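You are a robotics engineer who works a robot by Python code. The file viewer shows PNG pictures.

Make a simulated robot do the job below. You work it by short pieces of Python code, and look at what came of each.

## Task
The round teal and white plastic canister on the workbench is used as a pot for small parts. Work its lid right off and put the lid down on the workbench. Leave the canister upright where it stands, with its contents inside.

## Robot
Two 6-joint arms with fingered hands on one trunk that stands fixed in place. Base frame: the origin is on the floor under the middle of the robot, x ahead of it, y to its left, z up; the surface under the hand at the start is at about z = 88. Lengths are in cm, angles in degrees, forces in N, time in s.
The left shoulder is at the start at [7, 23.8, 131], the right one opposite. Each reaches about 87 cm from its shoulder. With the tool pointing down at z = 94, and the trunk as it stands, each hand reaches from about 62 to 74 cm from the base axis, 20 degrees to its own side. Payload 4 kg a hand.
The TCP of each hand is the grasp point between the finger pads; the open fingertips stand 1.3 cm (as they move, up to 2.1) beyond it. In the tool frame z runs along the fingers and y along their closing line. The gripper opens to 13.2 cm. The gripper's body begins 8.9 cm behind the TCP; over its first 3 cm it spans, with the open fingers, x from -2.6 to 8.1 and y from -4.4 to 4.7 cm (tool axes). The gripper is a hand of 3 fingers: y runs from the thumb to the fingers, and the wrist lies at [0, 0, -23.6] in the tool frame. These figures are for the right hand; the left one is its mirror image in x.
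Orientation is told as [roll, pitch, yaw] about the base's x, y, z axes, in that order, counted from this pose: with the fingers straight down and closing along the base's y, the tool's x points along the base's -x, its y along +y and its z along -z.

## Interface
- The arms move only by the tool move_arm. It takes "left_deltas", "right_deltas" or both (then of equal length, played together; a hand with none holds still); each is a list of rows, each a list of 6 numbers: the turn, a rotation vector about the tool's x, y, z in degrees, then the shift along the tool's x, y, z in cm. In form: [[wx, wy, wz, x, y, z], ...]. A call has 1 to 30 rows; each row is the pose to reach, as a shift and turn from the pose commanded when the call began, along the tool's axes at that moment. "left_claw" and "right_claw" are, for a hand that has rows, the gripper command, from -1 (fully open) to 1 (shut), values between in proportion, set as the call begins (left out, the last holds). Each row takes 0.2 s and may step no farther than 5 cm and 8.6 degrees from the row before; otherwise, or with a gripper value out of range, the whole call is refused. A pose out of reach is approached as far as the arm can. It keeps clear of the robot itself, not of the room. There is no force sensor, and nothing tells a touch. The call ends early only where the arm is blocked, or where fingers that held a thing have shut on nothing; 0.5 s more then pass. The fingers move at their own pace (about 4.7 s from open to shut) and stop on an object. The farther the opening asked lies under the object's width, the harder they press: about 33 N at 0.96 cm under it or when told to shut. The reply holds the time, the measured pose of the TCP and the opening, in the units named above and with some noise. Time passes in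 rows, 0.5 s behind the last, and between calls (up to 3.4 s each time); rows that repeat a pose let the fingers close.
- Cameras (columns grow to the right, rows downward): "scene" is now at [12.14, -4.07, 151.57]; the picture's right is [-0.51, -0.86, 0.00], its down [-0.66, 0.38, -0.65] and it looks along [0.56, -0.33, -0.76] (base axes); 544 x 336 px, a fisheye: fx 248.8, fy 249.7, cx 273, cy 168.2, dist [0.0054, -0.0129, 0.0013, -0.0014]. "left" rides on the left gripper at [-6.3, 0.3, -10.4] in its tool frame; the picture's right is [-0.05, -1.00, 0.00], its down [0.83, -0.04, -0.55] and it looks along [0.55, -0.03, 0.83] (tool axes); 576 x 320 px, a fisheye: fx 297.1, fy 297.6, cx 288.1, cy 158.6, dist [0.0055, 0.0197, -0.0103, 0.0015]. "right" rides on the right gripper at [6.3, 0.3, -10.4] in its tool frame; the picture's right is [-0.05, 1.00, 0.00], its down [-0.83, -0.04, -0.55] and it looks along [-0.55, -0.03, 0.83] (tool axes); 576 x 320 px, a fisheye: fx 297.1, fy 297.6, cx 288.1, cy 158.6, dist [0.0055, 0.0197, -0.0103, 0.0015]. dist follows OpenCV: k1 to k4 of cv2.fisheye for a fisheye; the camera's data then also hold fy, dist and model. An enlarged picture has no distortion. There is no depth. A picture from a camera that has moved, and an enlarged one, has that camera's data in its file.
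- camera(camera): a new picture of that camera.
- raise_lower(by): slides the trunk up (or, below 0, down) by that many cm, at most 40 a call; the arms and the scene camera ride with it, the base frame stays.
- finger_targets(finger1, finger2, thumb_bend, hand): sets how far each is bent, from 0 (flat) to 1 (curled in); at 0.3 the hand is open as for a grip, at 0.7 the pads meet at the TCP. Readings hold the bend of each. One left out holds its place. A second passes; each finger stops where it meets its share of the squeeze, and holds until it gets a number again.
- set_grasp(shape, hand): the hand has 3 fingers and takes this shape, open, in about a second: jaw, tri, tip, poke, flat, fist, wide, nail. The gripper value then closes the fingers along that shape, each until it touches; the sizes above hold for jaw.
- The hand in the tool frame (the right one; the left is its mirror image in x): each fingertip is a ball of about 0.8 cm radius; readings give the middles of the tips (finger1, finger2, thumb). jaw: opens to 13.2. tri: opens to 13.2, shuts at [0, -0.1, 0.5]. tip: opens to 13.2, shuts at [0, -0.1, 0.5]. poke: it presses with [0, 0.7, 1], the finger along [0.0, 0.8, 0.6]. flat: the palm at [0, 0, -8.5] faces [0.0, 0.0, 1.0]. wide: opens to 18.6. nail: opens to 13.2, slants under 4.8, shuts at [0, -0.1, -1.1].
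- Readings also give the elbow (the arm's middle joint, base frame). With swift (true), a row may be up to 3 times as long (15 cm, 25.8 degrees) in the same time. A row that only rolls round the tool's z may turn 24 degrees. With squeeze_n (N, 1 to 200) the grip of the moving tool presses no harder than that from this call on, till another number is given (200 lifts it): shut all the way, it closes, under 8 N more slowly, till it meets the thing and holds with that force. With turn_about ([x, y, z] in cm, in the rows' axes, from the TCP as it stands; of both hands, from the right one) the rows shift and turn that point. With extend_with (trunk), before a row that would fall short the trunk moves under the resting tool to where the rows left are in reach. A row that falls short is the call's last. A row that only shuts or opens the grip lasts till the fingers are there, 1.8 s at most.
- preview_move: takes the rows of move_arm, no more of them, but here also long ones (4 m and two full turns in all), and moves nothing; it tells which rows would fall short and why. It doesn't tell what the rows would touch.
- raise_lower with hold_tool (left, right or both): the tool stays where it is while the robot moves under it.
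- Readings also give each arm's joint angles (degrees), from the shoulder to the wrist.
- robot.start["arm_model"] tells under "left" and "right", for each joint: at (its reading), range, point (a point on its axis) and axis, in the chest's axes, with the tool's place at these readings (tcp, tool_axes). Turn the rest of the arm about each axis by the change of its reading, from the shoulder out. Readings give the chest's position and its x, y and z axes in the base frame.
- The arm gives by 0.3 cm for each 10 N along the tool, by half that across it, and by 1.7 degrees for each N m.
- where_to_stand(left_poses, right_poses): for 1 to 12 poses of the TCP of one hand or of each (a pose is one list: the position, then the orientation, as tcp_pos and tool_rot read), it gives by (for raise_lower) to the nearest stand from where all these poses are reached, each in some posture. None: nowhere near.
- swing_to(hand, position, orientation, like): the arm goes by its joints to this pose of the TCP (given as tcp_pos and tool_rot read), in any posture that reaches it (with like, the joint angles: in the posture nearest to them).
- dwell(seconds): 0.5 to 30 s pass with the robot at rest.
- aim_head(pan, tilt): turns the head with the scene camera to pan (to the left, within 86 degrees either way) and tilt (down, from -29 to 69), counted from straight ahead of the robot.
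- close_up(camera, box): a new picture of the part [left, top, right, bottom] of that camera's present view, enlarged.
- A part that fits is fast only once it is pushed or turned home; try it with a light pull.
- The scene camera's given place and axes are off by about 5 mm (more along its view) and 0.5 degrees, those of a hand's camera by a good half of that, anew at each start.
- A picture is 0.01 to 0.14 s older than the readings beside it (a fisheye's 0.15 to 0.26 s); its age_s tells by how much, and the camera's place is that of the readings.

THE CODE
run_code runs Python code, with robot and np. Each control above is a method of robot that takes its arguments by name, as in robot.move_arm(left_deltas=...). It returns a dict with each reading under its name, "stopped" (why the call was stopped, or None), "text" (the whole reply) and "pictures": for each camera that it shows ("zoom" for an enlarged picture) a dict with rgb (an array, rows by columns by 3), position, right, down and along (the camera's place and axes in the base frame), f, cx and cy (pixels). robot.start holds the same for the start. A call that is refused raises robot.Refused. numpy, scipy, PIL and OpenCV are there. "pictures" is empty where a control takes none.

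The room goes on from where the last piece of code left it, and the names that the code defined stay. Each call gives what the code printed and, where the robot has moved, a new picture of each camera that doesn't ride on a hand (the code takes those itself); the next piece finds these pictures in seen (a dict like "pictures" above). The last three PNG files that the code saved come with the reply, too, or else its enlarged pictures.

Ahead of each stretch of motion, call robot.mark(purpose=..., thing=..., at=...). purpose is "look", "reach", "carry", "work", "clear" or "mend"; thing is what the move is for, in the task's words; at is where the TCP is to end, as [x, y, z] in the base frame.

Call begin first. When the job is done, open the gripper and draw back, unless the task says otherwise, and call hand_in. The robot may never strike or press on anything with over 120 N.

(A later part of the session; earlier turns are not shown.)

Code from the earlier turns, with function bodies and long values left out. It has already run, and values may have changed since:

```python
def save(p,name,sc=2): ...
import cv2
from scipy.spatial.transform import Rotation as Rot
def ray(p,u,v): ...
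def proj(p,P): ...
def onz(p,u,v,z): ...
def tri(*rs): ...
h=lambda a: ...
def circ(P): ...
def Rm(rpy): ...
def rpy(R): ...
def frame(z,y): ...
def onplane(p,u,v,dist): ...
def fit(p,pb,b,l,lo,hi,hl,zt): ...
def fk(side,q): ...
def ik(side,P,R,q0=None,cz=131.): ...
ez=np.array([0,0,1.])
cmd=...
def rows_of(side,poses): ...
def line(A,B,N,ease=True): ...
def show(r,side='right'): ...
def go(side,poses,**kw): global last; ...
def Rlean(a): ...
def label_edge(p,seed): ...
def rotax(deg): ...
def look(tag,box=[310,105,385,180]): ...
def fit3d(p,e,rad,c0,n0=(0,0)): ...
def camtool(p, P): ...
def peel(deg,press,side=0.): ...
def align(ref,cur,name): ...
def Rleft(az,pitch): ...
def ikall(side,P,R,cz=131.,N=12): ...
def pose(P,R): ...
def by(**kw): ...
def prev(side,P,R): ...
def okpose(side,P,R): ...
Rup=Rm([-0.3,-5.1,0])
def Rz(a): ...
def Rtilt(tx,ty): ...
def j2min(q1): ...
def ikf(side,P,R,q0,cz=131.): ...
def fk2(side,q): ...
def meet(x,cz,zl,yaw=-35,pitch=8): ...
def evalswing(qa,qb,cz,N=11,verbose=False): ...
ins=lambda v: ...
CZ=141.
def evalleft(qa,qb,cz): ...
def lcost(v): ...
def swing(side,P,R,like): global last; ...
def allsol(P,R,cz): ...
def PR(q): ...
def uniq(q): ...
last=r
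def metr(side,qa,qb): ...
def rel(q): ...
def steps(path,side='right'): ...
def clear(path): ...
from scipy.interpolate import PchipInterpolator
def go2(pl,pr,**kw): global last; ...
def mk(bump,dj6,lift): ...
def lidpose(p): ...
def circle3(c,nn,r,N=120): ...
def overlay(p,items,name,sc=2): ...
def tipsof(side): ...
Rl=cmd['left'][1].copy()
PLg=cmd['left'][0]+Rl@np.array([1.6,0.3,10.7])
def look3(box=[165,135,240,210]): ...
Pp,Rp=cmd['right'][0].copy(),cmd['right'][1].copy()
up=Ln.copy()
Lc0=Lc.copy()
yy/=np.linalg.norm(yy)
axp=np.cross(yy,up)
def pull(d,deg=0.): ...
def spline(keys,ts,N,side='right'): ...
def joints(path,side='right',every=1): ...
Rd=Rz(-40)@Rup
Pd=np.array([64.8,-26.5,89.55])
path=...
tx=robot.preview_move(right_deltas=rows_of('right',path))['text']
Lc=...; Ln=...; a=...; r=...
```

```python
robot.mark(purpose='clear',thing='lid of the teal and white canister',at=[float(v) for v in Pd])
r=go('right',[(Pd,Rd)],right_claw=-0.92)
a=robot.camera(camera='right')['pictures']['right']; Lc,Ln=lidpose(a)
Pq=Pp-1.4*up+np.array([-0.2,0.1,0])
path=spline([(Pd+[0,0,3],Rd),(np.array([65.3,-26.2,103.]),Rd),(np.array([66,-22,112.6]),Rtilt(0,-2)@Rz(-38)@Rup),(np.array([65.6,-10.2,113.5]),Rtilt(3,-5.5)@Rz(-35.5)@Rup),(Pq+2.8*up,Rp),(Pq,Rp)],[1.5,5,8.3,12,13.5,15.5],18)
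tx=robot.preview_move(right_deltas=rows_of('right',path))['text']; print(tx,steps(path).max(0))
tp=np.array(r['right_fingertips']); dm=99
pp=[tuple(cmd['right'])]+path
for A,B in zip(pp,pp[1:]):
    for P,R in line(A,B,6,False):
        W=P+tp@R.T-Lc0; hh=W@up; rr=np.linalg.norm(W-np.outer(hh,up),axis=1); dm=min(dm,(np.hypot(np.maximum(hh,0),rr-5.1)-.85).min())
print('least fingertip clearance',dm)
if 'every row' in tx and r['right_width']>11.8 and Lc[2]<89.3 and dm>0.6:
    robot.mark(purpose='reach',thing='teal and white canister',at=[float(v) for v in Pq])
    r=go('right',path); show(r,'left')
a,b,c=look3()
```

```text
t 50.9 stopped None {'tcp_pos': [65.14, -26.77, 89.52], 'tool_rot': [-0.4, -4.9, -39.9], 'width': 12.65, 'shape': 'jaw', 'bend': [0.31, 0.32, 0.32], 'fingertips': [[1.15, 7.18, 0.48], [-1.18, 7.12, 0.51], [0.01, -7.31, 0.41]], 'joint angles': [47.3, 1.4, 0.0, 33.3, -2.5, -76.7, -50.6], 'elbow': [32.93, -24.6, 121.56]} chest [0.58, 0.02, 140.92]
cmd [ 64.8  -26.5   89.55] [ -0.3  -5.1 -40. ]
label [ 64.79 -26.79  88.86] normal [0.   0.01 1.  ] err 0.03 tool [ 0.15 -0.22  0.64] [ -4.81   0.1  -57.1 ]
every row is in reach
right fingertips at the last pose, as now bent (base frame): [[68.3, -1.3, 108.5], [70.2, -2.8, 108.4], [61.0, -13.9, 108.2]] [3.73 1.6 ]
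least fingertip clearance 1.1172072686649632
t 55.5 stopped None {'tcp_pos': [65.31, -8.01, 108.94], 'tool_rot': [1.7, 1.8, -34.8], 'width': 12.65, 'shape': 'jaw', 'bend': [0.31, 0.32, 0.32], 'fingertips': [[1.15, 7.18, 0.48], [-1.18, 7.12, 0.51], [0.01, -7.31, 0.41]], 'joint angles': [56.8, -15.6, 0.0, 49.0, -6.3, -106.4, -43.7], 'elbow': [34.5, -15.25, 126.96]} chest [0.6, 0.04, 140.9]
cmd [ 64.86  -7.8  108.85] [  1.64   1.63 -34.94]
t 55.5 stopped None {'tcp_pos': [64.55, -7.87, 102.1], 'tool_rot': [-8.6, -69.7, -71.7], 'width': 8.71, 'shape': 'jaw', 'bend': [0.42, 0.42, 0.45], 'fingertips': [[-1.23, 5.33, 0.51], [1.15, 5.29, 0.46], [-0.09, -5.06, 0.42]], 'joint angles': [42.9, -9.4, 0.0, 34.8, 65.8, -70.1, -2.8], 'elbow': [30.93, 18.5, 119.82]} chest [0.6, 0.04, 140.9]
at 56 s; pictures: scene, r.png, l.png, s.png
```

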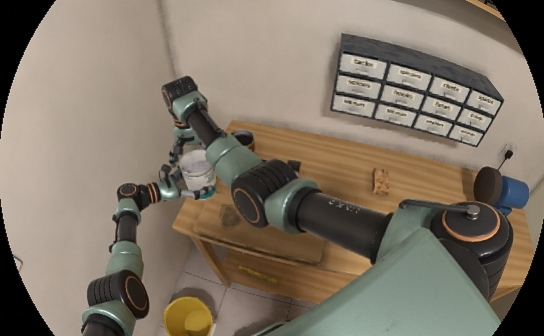

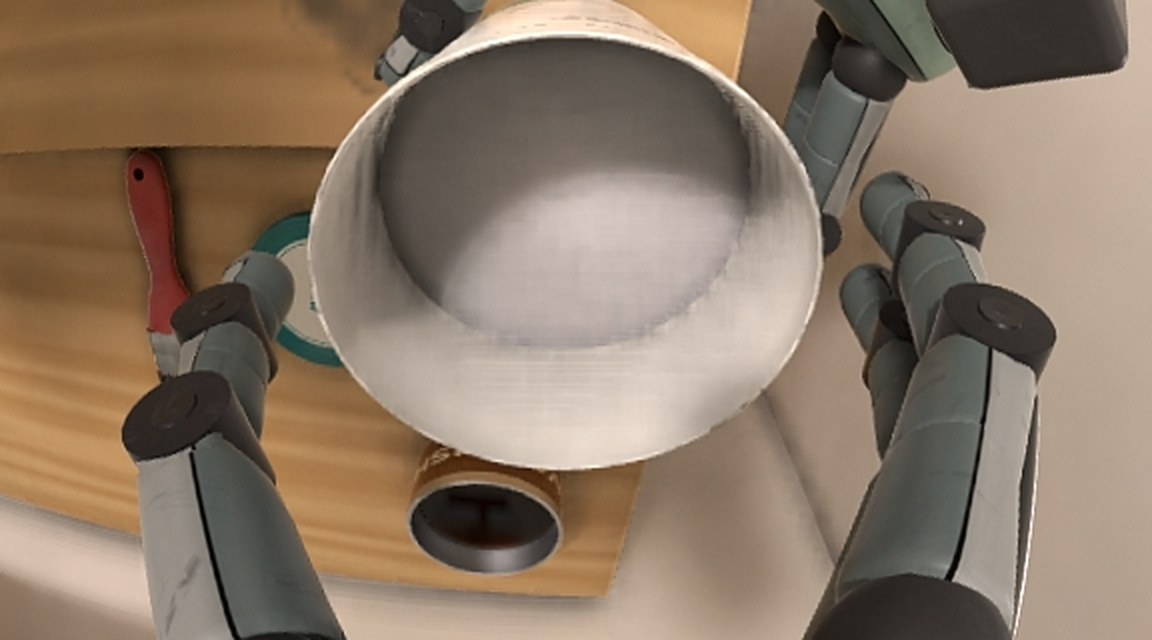

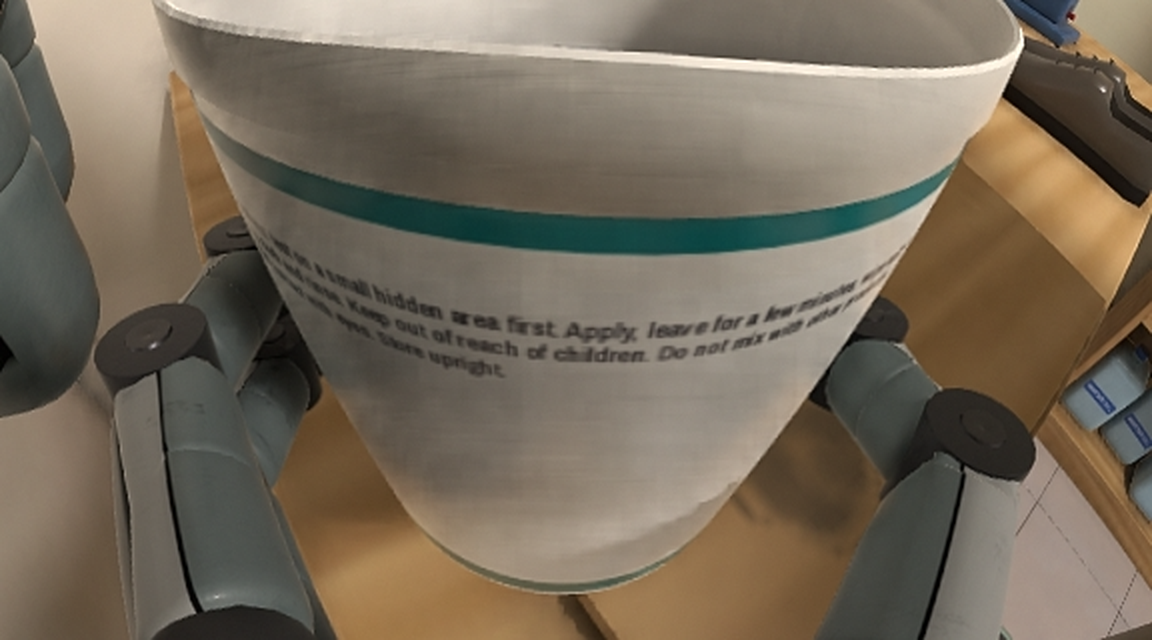

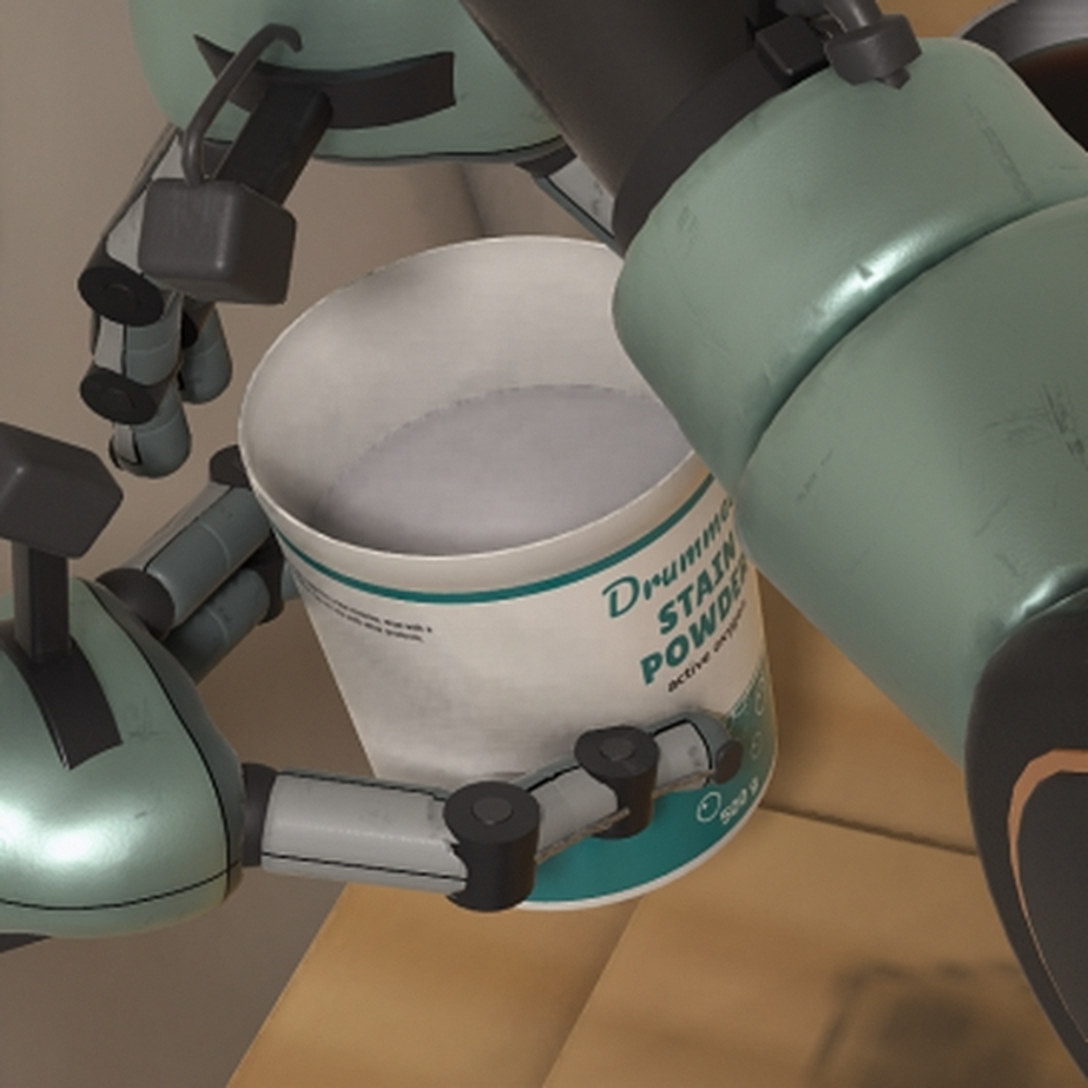

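```python
rim=h(np.array([(308,250),(320,185),(355,120),(410,72),(480,42),(560,32),(640,40),(710,68),(770,118),(808,180),(823,250),(812,315),(775,380),(715,432),(640,462),(570,470),(490,460),(420,430),(355,375),(320,315)],float))
cc,nn,e=fit3d(a,rim,5.1,Lc0); print(cc,nn,e,camtool(a,cc),camtool(a,cc+57.3*nn)-camtool(a,cc))
r=go('right',[(Pq,Rp)],right_claw=1,squeeze_n=26); show(r,'left')
a,b,c=look3()
```

```text
[ 65.04  -8.16 109.64] [ 0.05 -0.08  1.  ] 0.03988290496519831 [-0.   -0.08 -0.74] [ -3.04  -0.51 -57.22]
t 57.6 stopped None {'tcp_pos': [65.32, -8.03, 108.97], 'tool_rot': [1.6, 1.9, -35.0], 'width': 9.25, 'shape': 'jaw', 'bend': [0.43, 0.42, 0.42], 'fingertips': [[1.17, 5.26, 0.53], [-1.11, 5.41, 0.54], [0.03, -5.73, 0.45]], 'joint angles': [56.8, -15.6, 0.0, 49.0, -6.4, -106.4, -43.7], 'elbow': [34.5, -15.25, 126.96]} chest [0.6, 0.04, 140.9]
cmd [ 64.86  -7.8  108.85] [  1.64   1.63 -34.94]
t 57.6 stopped None {'tcp_pos': [64.57, -7.87, 102.09], 'tool_rot': [-8.6, -69.7, -71.5], 'width': 8.7, 'shape': 'jaw', 'bend': [0.42, 0.42, 0.45], 'fingertips': [[-1.23, 5.33, 0.51], [1.15, 5.29, 0.46], [-0.09, -5.06, 0.42]], 'joint angles': [42.9, -9.4, 0.0, 34.8, 65.7, -70.0, -2.8], 'elbow': [30.93, 18.5, 119.82]} chest [0.6, 0.04, 140.9]
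at 58 s; pictures: scene, r.png, l.png, s.png
```

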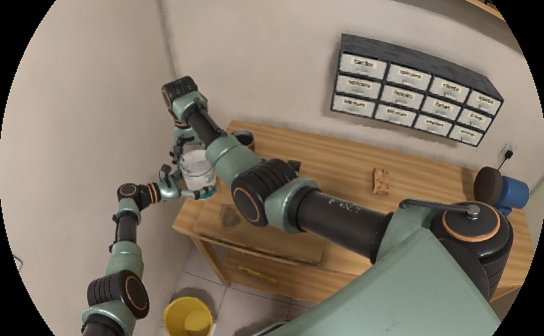

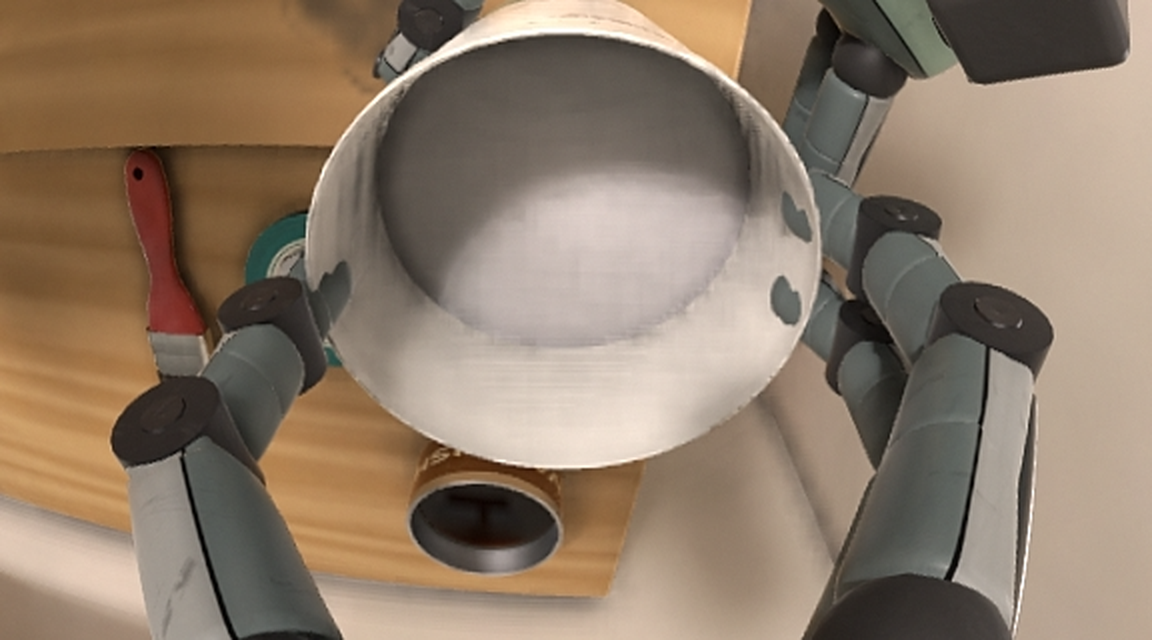

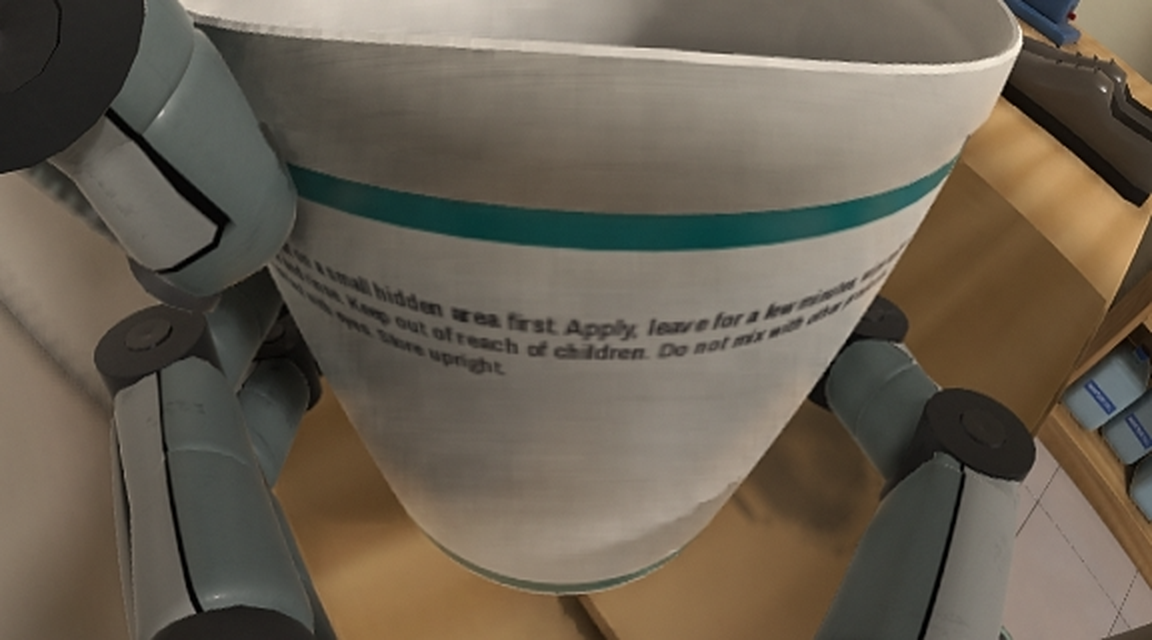

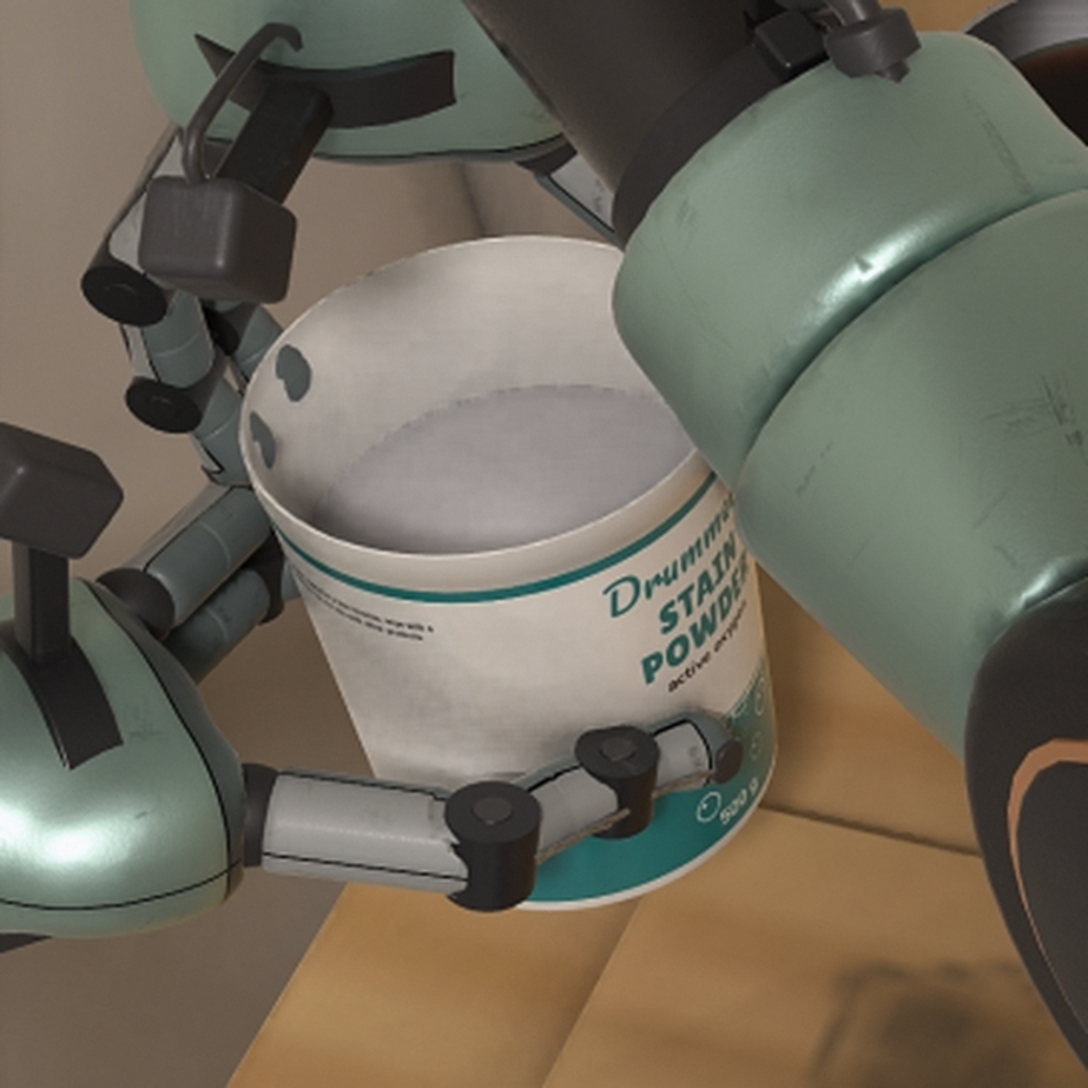

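```python
PLb=PLg-Rl[:,2]*13+np.array([-4,0,0.])
robot.mark(purpose='clear',thing='teal and white canister',at=[float(v) for v in PLb])
r=go('left',[(PLg,Rl)],left_claw=-1); show(r)
a2=robot.camera(camera='right')['pictures']['right']; b2=robot.camera(camera='left')['pictures']['left']; save(b2,'l.png')
overlay(a2,[circle3(cc,nn,5.1)],'o.png')
Rhome=Rm([0.2,-3.5,-45]); Phome=np.array([51.5,-53.9,99.68])
pathR=spline([(np.array([65,-17,108.]),Rtilt(2,-2.5)@Rm([0.2,-3.5,-37])),(np.array([61.5,-36,106.]),Rm([0.2,-3.5,-41])),(np.array([53.3,-51.6,104.]),Rhome),(Phome+[0,0,1.5],Rhome),(Phome,Rhome)],[3.5,9.5,15,18,20],22)
pathL=line(cmd['left'],(PLb,Rl),10); pathL+= [pathL[-1]]*12
joints(pathR,every=2); print(steps(pathR).max(0)); print(robot.preview_move(right_deltas=rows_of('right',pathR),left_deltas=rows_of('left',pathL))['text'])
```

```text
t 59.0 stopped None {'tcp_pos': [64.72, -7.91, 102.19], 'tool_rot': [-8.4, -69.6, -71.7], 'width': 13.15, 'shape': 'jaw', 'bend': [0.29, 0.3, 0.3], 'fingertips': [[-1.18, 7.41, 0.59], [1.15, 7.38, 0.64], [0.02, -7.51, 0.42]], 'joint angles': [42.8, -9.4, 0.0, 35.1, 65.7, -70.2, -2.6], 'elbow': [30.85, 18.35, 119.9]} chest [0.6, 0.04, 140.9]
cmd [ 64.85  -7.91 102.12] [ -8.6  -69.67 -71.77]
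t 59.0 stopped None {'tcp_pos': [65.26, -8.07, 108.56], 'tool_rot': [1.7, 1.9, -35.0], 'width': 9.15, 'shape': 'jaw', 'bend': [0.42, 0.42, 0.42], 'fingertips': [[1.17, 5.26, 0.53], [-1.11, 5.41, 0.54], [0.03, -5.73, 0.45]], 'joint angles': [56.6, -15.6, 0.0, 49.0, -6.4, -106.2, -43.7], 'elbow': [34.42, -14.95, 126.57]} chest [0.6, 0.04, 140.9]
[ 64.9  -8.8 108.8] [  56.  -15.    0.   49.   -6. -106.  -44.] 0.0
[ 65.  -13.3 108.4] [  54.  -11.    0.   54.   -5. -108.  -47.] 0.0
[ 64.9 -19.  107.8] [  51.   -5.    0.   59.   -3. -109.  -50.] 0.0
[ 64.1 -25.4 107.2] [  48.    2.    0.   64.    0. -110.  -52.] 0.0
[ 62.6 -32.1 106.4] [  44.    9.    0.   68.    5. -110.  -54.] 0.0
[ 60.7 -38.4 105.8] [  41.   17.    0.   70.   12. -109.  -55.] 0.0
[ 57.3 -45.1 105.1] [  36.   28.    0.   73.   22. -108.  -56.] 0.0
[ 54.  -50.5 104.4] [  31.   36.    0.   74.   30. -105.  -55.] 0.0
[ 52.2 -53.  102.9] [  27.   40.    0.   74.   35. -102.  -56.] 0.0
[ 51.5 -53.9 100.9] [ 25.  41.   0.  72.  36. -99. -57.] 0.0
[ 51.5 -53.9  99.9] [ 25.  40.   0.  71.  35. -97. -58.] 0.0
[ 51.5 -53.9  99.7] [ 25.  40.   0.  71.  35. -97. -58.] 0.0
[3.83 0.97]
every row is in reach
left fingertips at the last pose, as now bent (base frame): [[66.4, 4.5, 107.1], [66.2, 5.3, 104.9], [51.6, 2.4, 106.8]]
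right fingertips at the last pose, as now bent (base frame): [[54.7, -49.4, 99.0], [56.5, -51.1, 99.2], [47.8, -58.1, 99.2]]
at 59 s; pictures: scene, l.png, o.png
```

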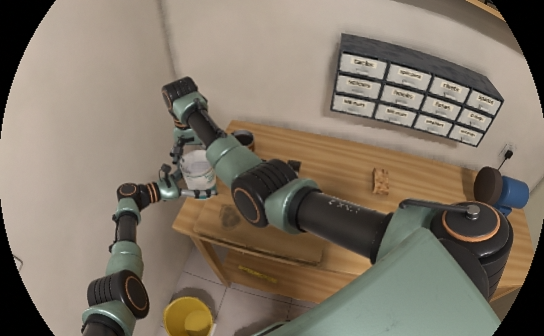

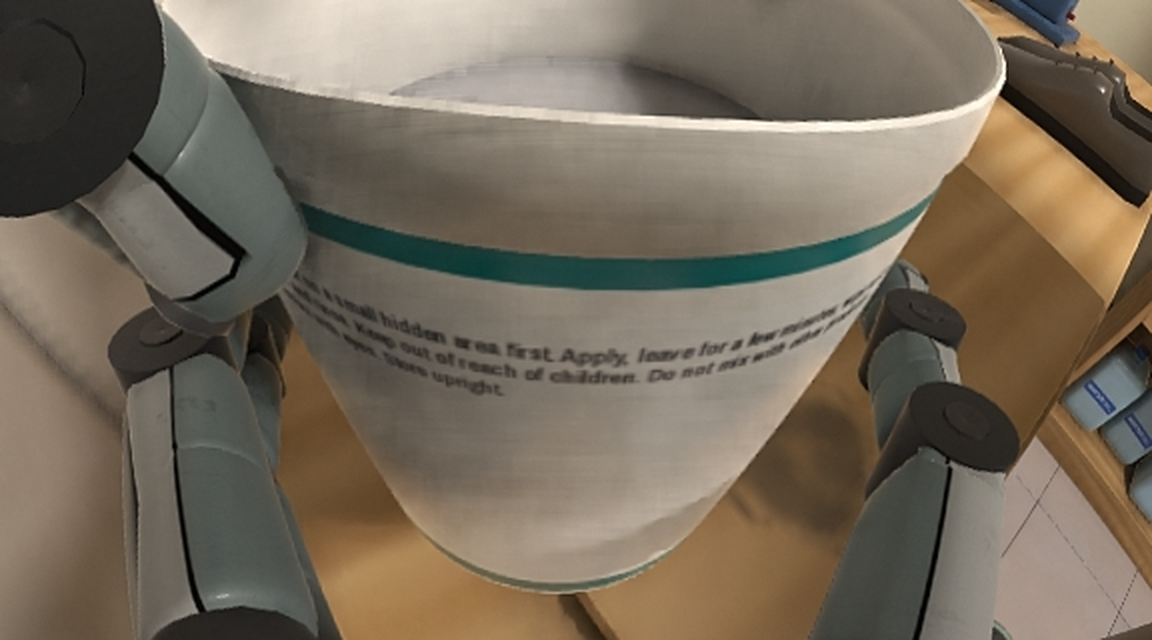

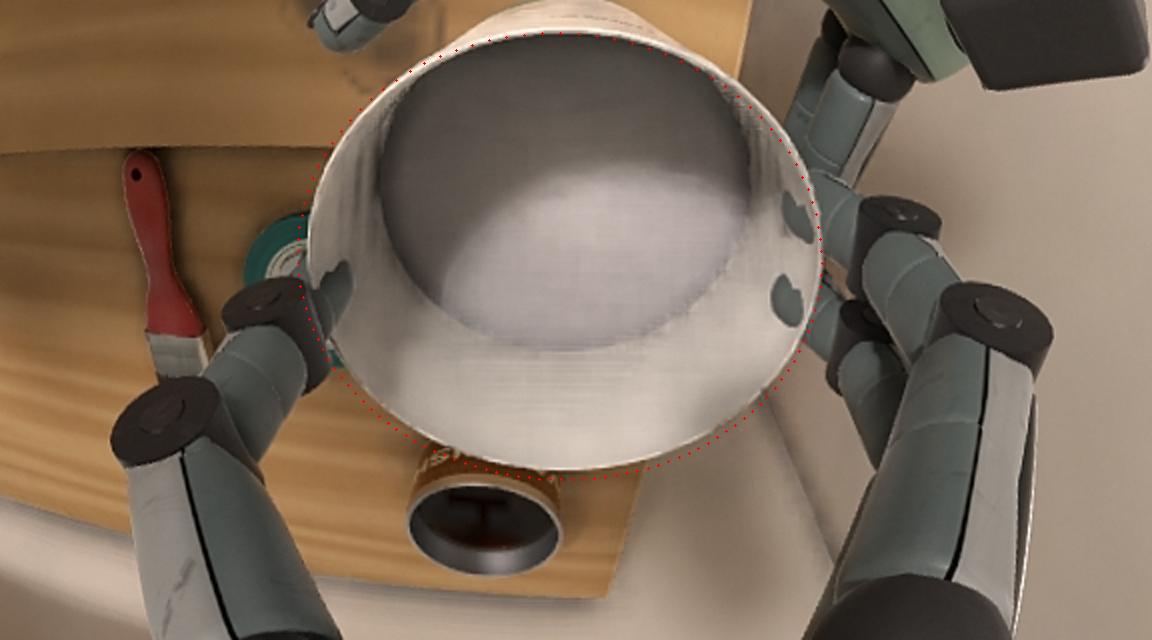

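```python
robot.mark(purpose='carry',thing='teal and white canister',at=[float(v) for v in Phome])
r=go2(pathL,pathR)
a,b,c=look3([295,120,375,200])
overlay(c,[circle3(np.array([50.6,-54.25,88.]),ez,4.48)],'s.png')
```

```text
t 64.5 stopped None {'tcp_pos': [58.78, 4.32, 106.68], 'tool_rot': [-8.4, -69.7, -71.9], 'width': 13.15, 'shape': 'jaw', 'bend': [0.29, 0.3, 0.3], 'fingertips': [[-1.18, 7.41, 0.59], [1.15, 7.38, 0.64], [0.02, -7.51, 0.42]], 'joint angles': [25.5, 3.3, 0.0, 72.5, 71.9, -85.1, 13.4], 'elbow': [23.61, 25.32, 113.53]} chest [0.36, -0.12, 140.93]
cmd [ 58.92   4.15 106.58] [ -8.6  -69.67 -71.77]
t 64.5 stopped None {'tcp_pos': [51.71, -54.11, 99.76], 'tool_rot': [0.3, -3.4, -45.0], 'width': 9.13, 'shape': 'jaw', 'bend': [0.43, 0.42, 0.42], 'fingertips': [[1.17, 5.26, 0.53], [-1.11, 5.41, 0.54], [0.03, -5.73, 0.45]], 'joint angles': [25.1, 40.6, 0.0, 71.2, 35.2, -97.2, -57.6], 'elbow': [20.01, -44.66, 120.1]} chest [0.36, -0.12, 140.93]
cmd [ 51.5  -53.9   99.68] [  0.2  -3.5 -45. ]
at 64 s; pictures: scene, r.png, l.png, s.png
```

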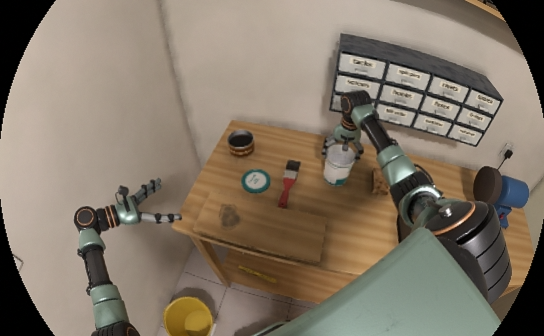

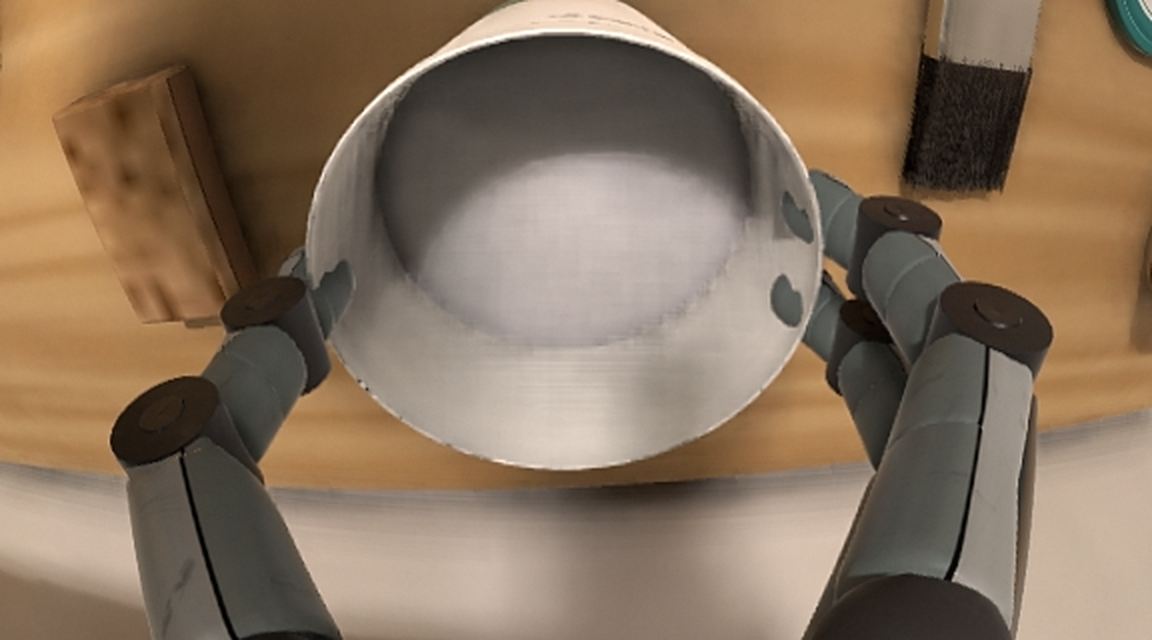

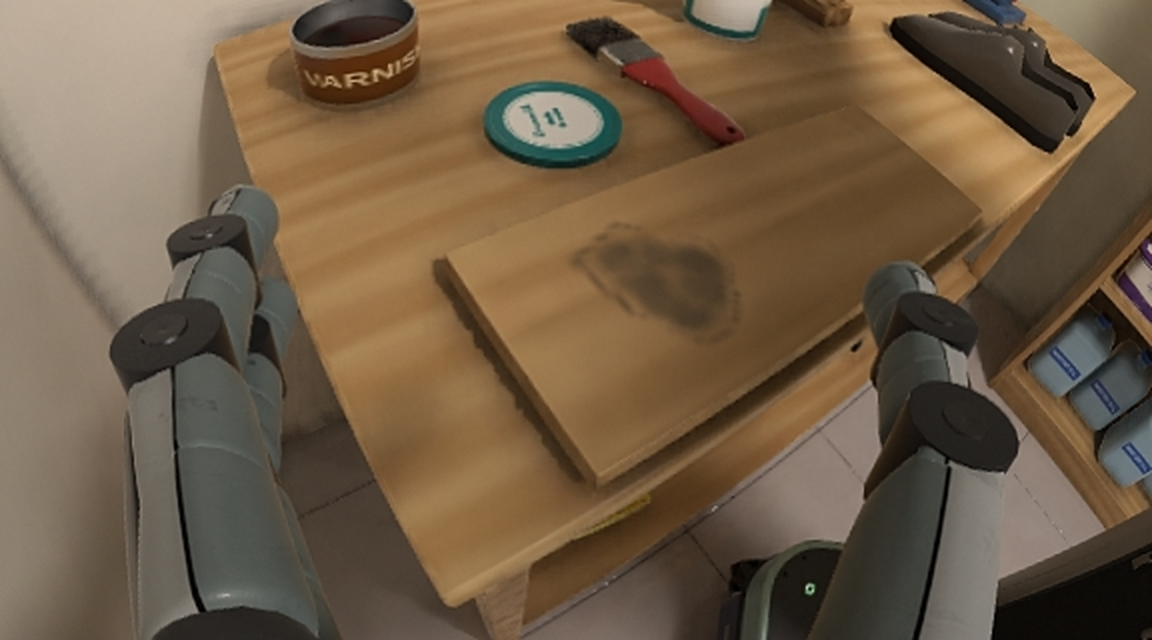

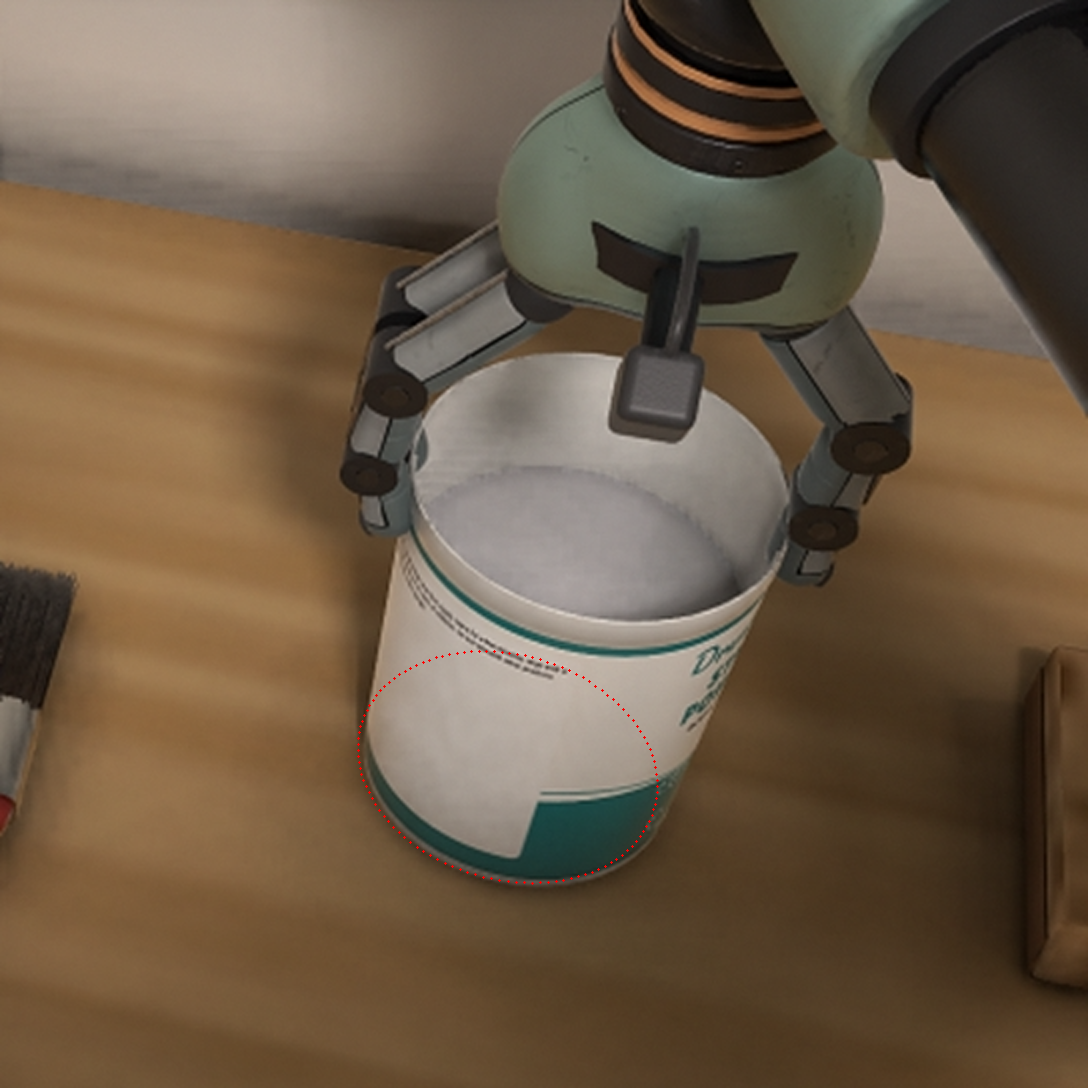

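```python
Pe=np.array([47.5,-46.5,111.]); Re=Rm([3,-22,-45])
path=spline([(Phome+[-0.15,0.15,4.5],Rm([0.2,-5,-45])),(Pe,Re)],[4,10],9)
tx=robot.preview_move(right_deltas=rows_of('right',path))['text']; print(tx); joints(path,every=2)
robot.mark(purpose='clear',thing='teal and white canister',at=[float(v) for v in Pe])
r=go('right',[(Phome,Rhome)],right_claw=-1)
if 'every row' in tx and r['right_width']>12: r=go('right',path)
c=robot.close_up(camera='scene',box=[205,110,405,250])['pictures']['zoom']; save(c,'s.png',2)
c2=robot.close_up(camera='scene',box=[295,120,375,200])['pictures']['zoom']; overlay(c2,[circle3(np.array([50.6,-54.25,88.]),ez,4.48)],'s2.png')
a=robot.camera(camera='right')['pictures']['right']; save(a,'r.png',2)
```

```text
every row is in reach
right fingertips at the last pose, as now bent (base frame): [[50.8, -42.1, 110.3], [52.5, -43.6, 111.2], [44.0, -50.8, 110.3]]
[ 51.5 -53.9 100.3] [ 25.  41.   0.  72.  35. -98. -57.] 0.0
[ 51.4 -53.8 103.2] [  25.   43.    0.   76.   37. -101.  -55.] 0.0
[ 50.7 -52.6 106.6] [  21.   47.    0.   87.   41. -102.  -49.] 0.0
[ 48.7 -48.8 109.6] [ 10.  54.   0. 107.  44. -99. -34.] 0.0
[ 47.5 -46.5 111. ] [  5.  58.   0. 117.  43. -97. -26.] 0.0
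t 66.7 stopped None {'tcp_pos': [51.83, -53.96, 99.66], 'tool_rot': [0.0, -3.3, -44.9], 'width': 13.18, 'shape': 'jaw', 'bend': [0.3, 0.3, 0.3], 'fingertips': [[1.23, 7.44, 0.49], [-1.11, 7.44, 0.49], [0.02, -7.5, 0.41]], 'joint angles': [25.0, 40.3, 0.0, 71.3, 34.9, -97.3, -57.4], 'elbow': [20.08, -44.48, 119.78]} chest [0.37, -0.12, 141.02]
cmd [ 51.5  -53.9   99.68] [  0.2  -3.5 -45. ]
t 68.8 stopped None {'tcp_pos': [47.59, -46.62, 110.82], 'tool_rot': [2.8, -22.0, -44.8], 'width': 13.18, 'shape': 'jaw', 'bend': [0.3, 0.3, 0.3], 'fingertips': [[1.23, 7.44, 0.49], [-1.11, 7.44, 0.49], [0.02, -7.5, 0.41]], 'joint angles': [4.7, 58.0, 0.0, 116.8, 43.2, -96.5, -26.3], 'elbow': [11.67, -50.82, 124.29]} chest [0.29, -0.09, 140.97]
cmd [ 47.5 -46.5 111. ] [  3. -22. -45.]
at 69 s; pictures: scene, s.png, s2.png, r.png
```

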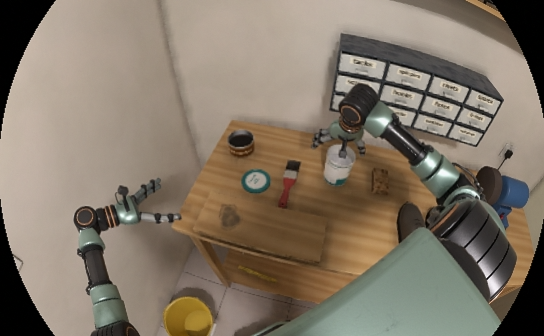

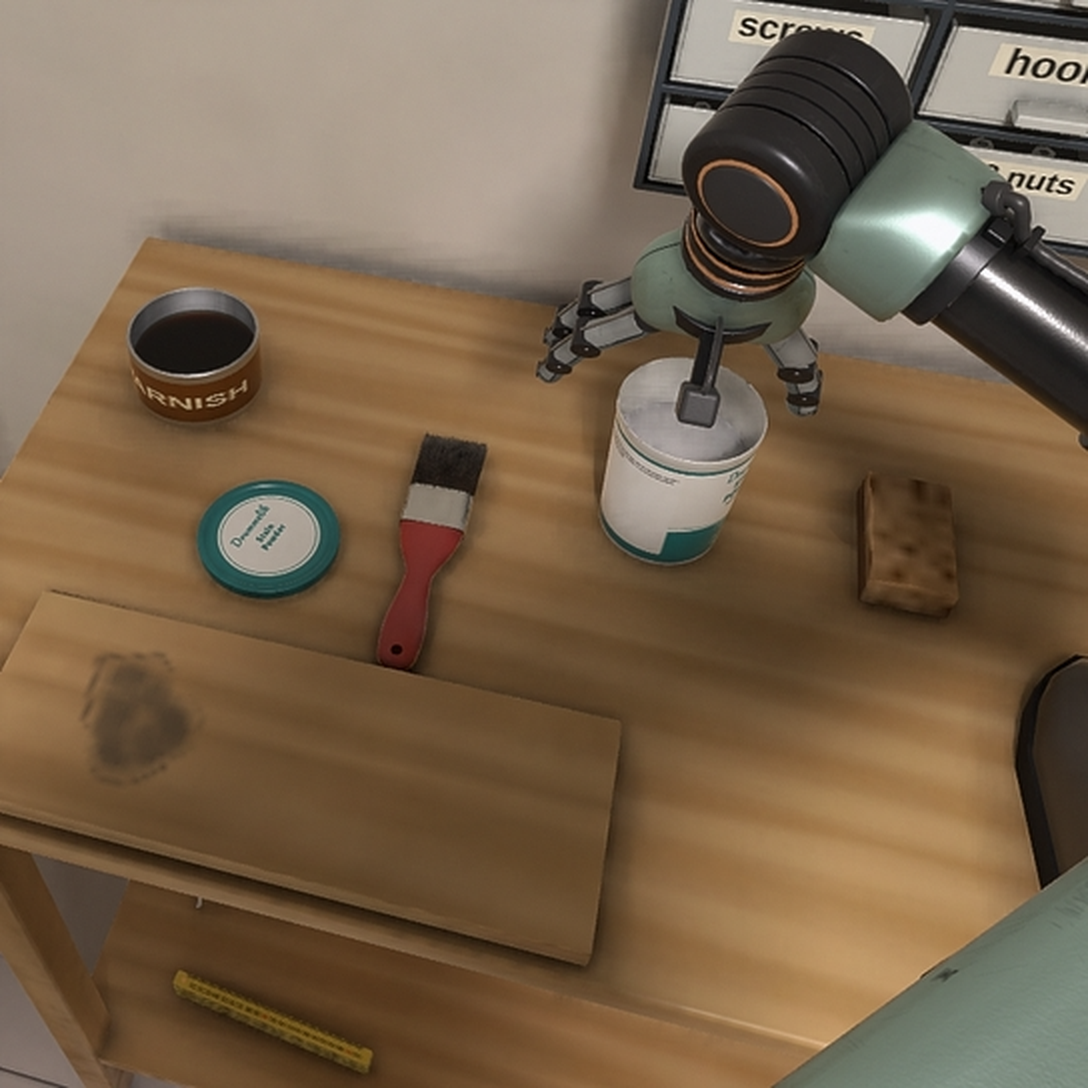

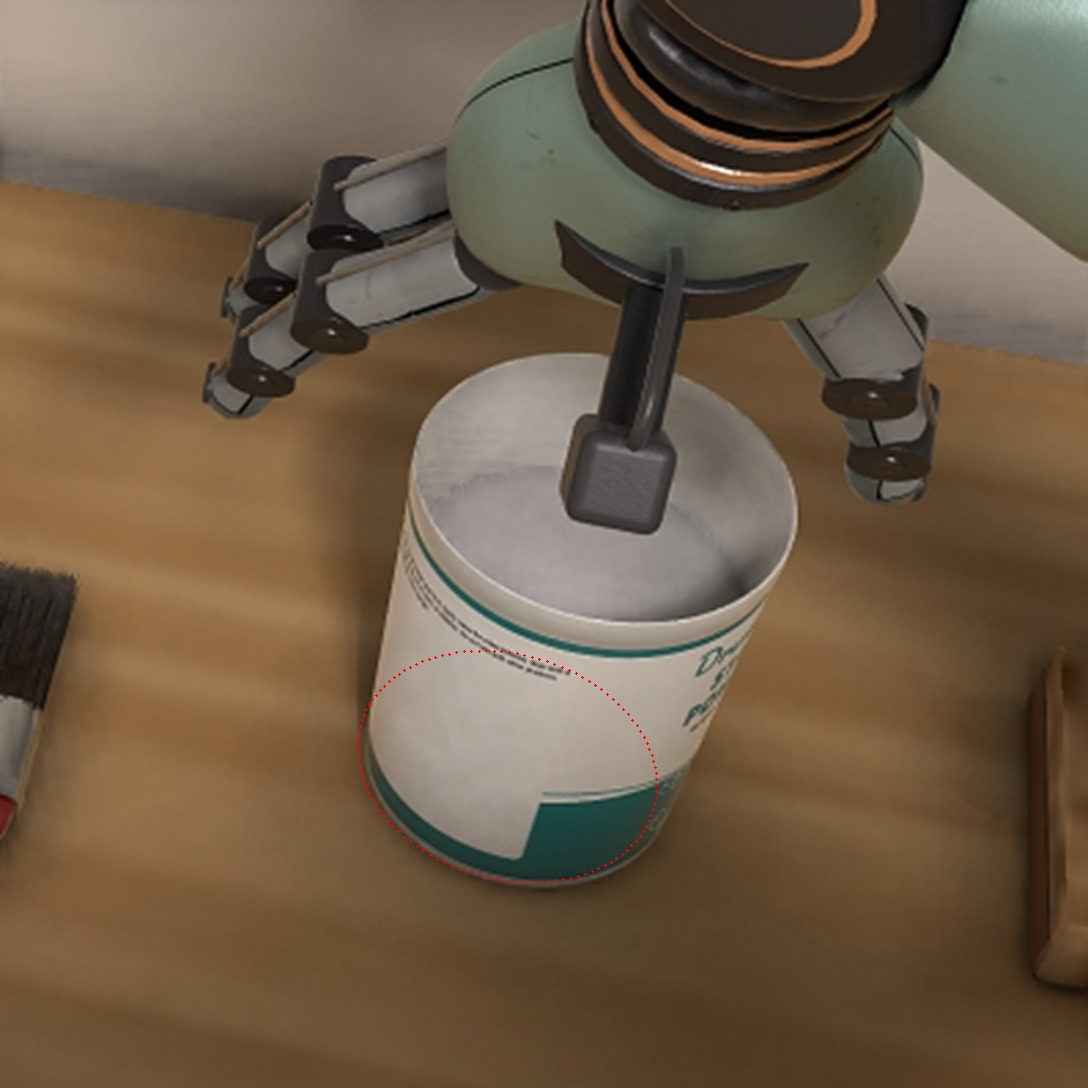

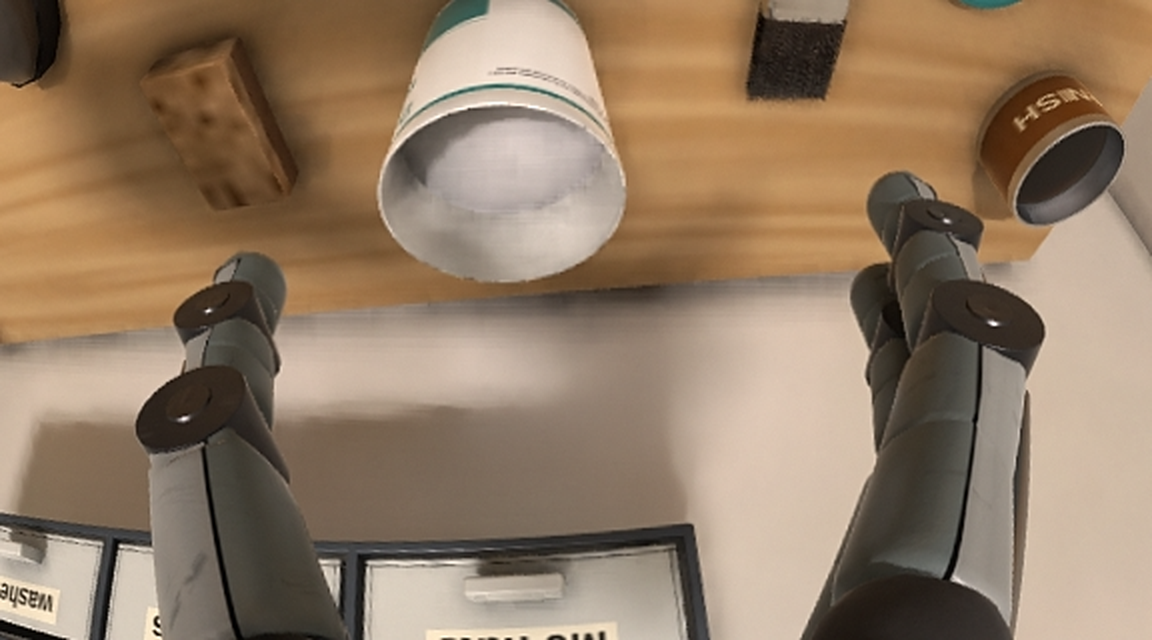

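Request:
hand_in()

```text
Handed in.
```

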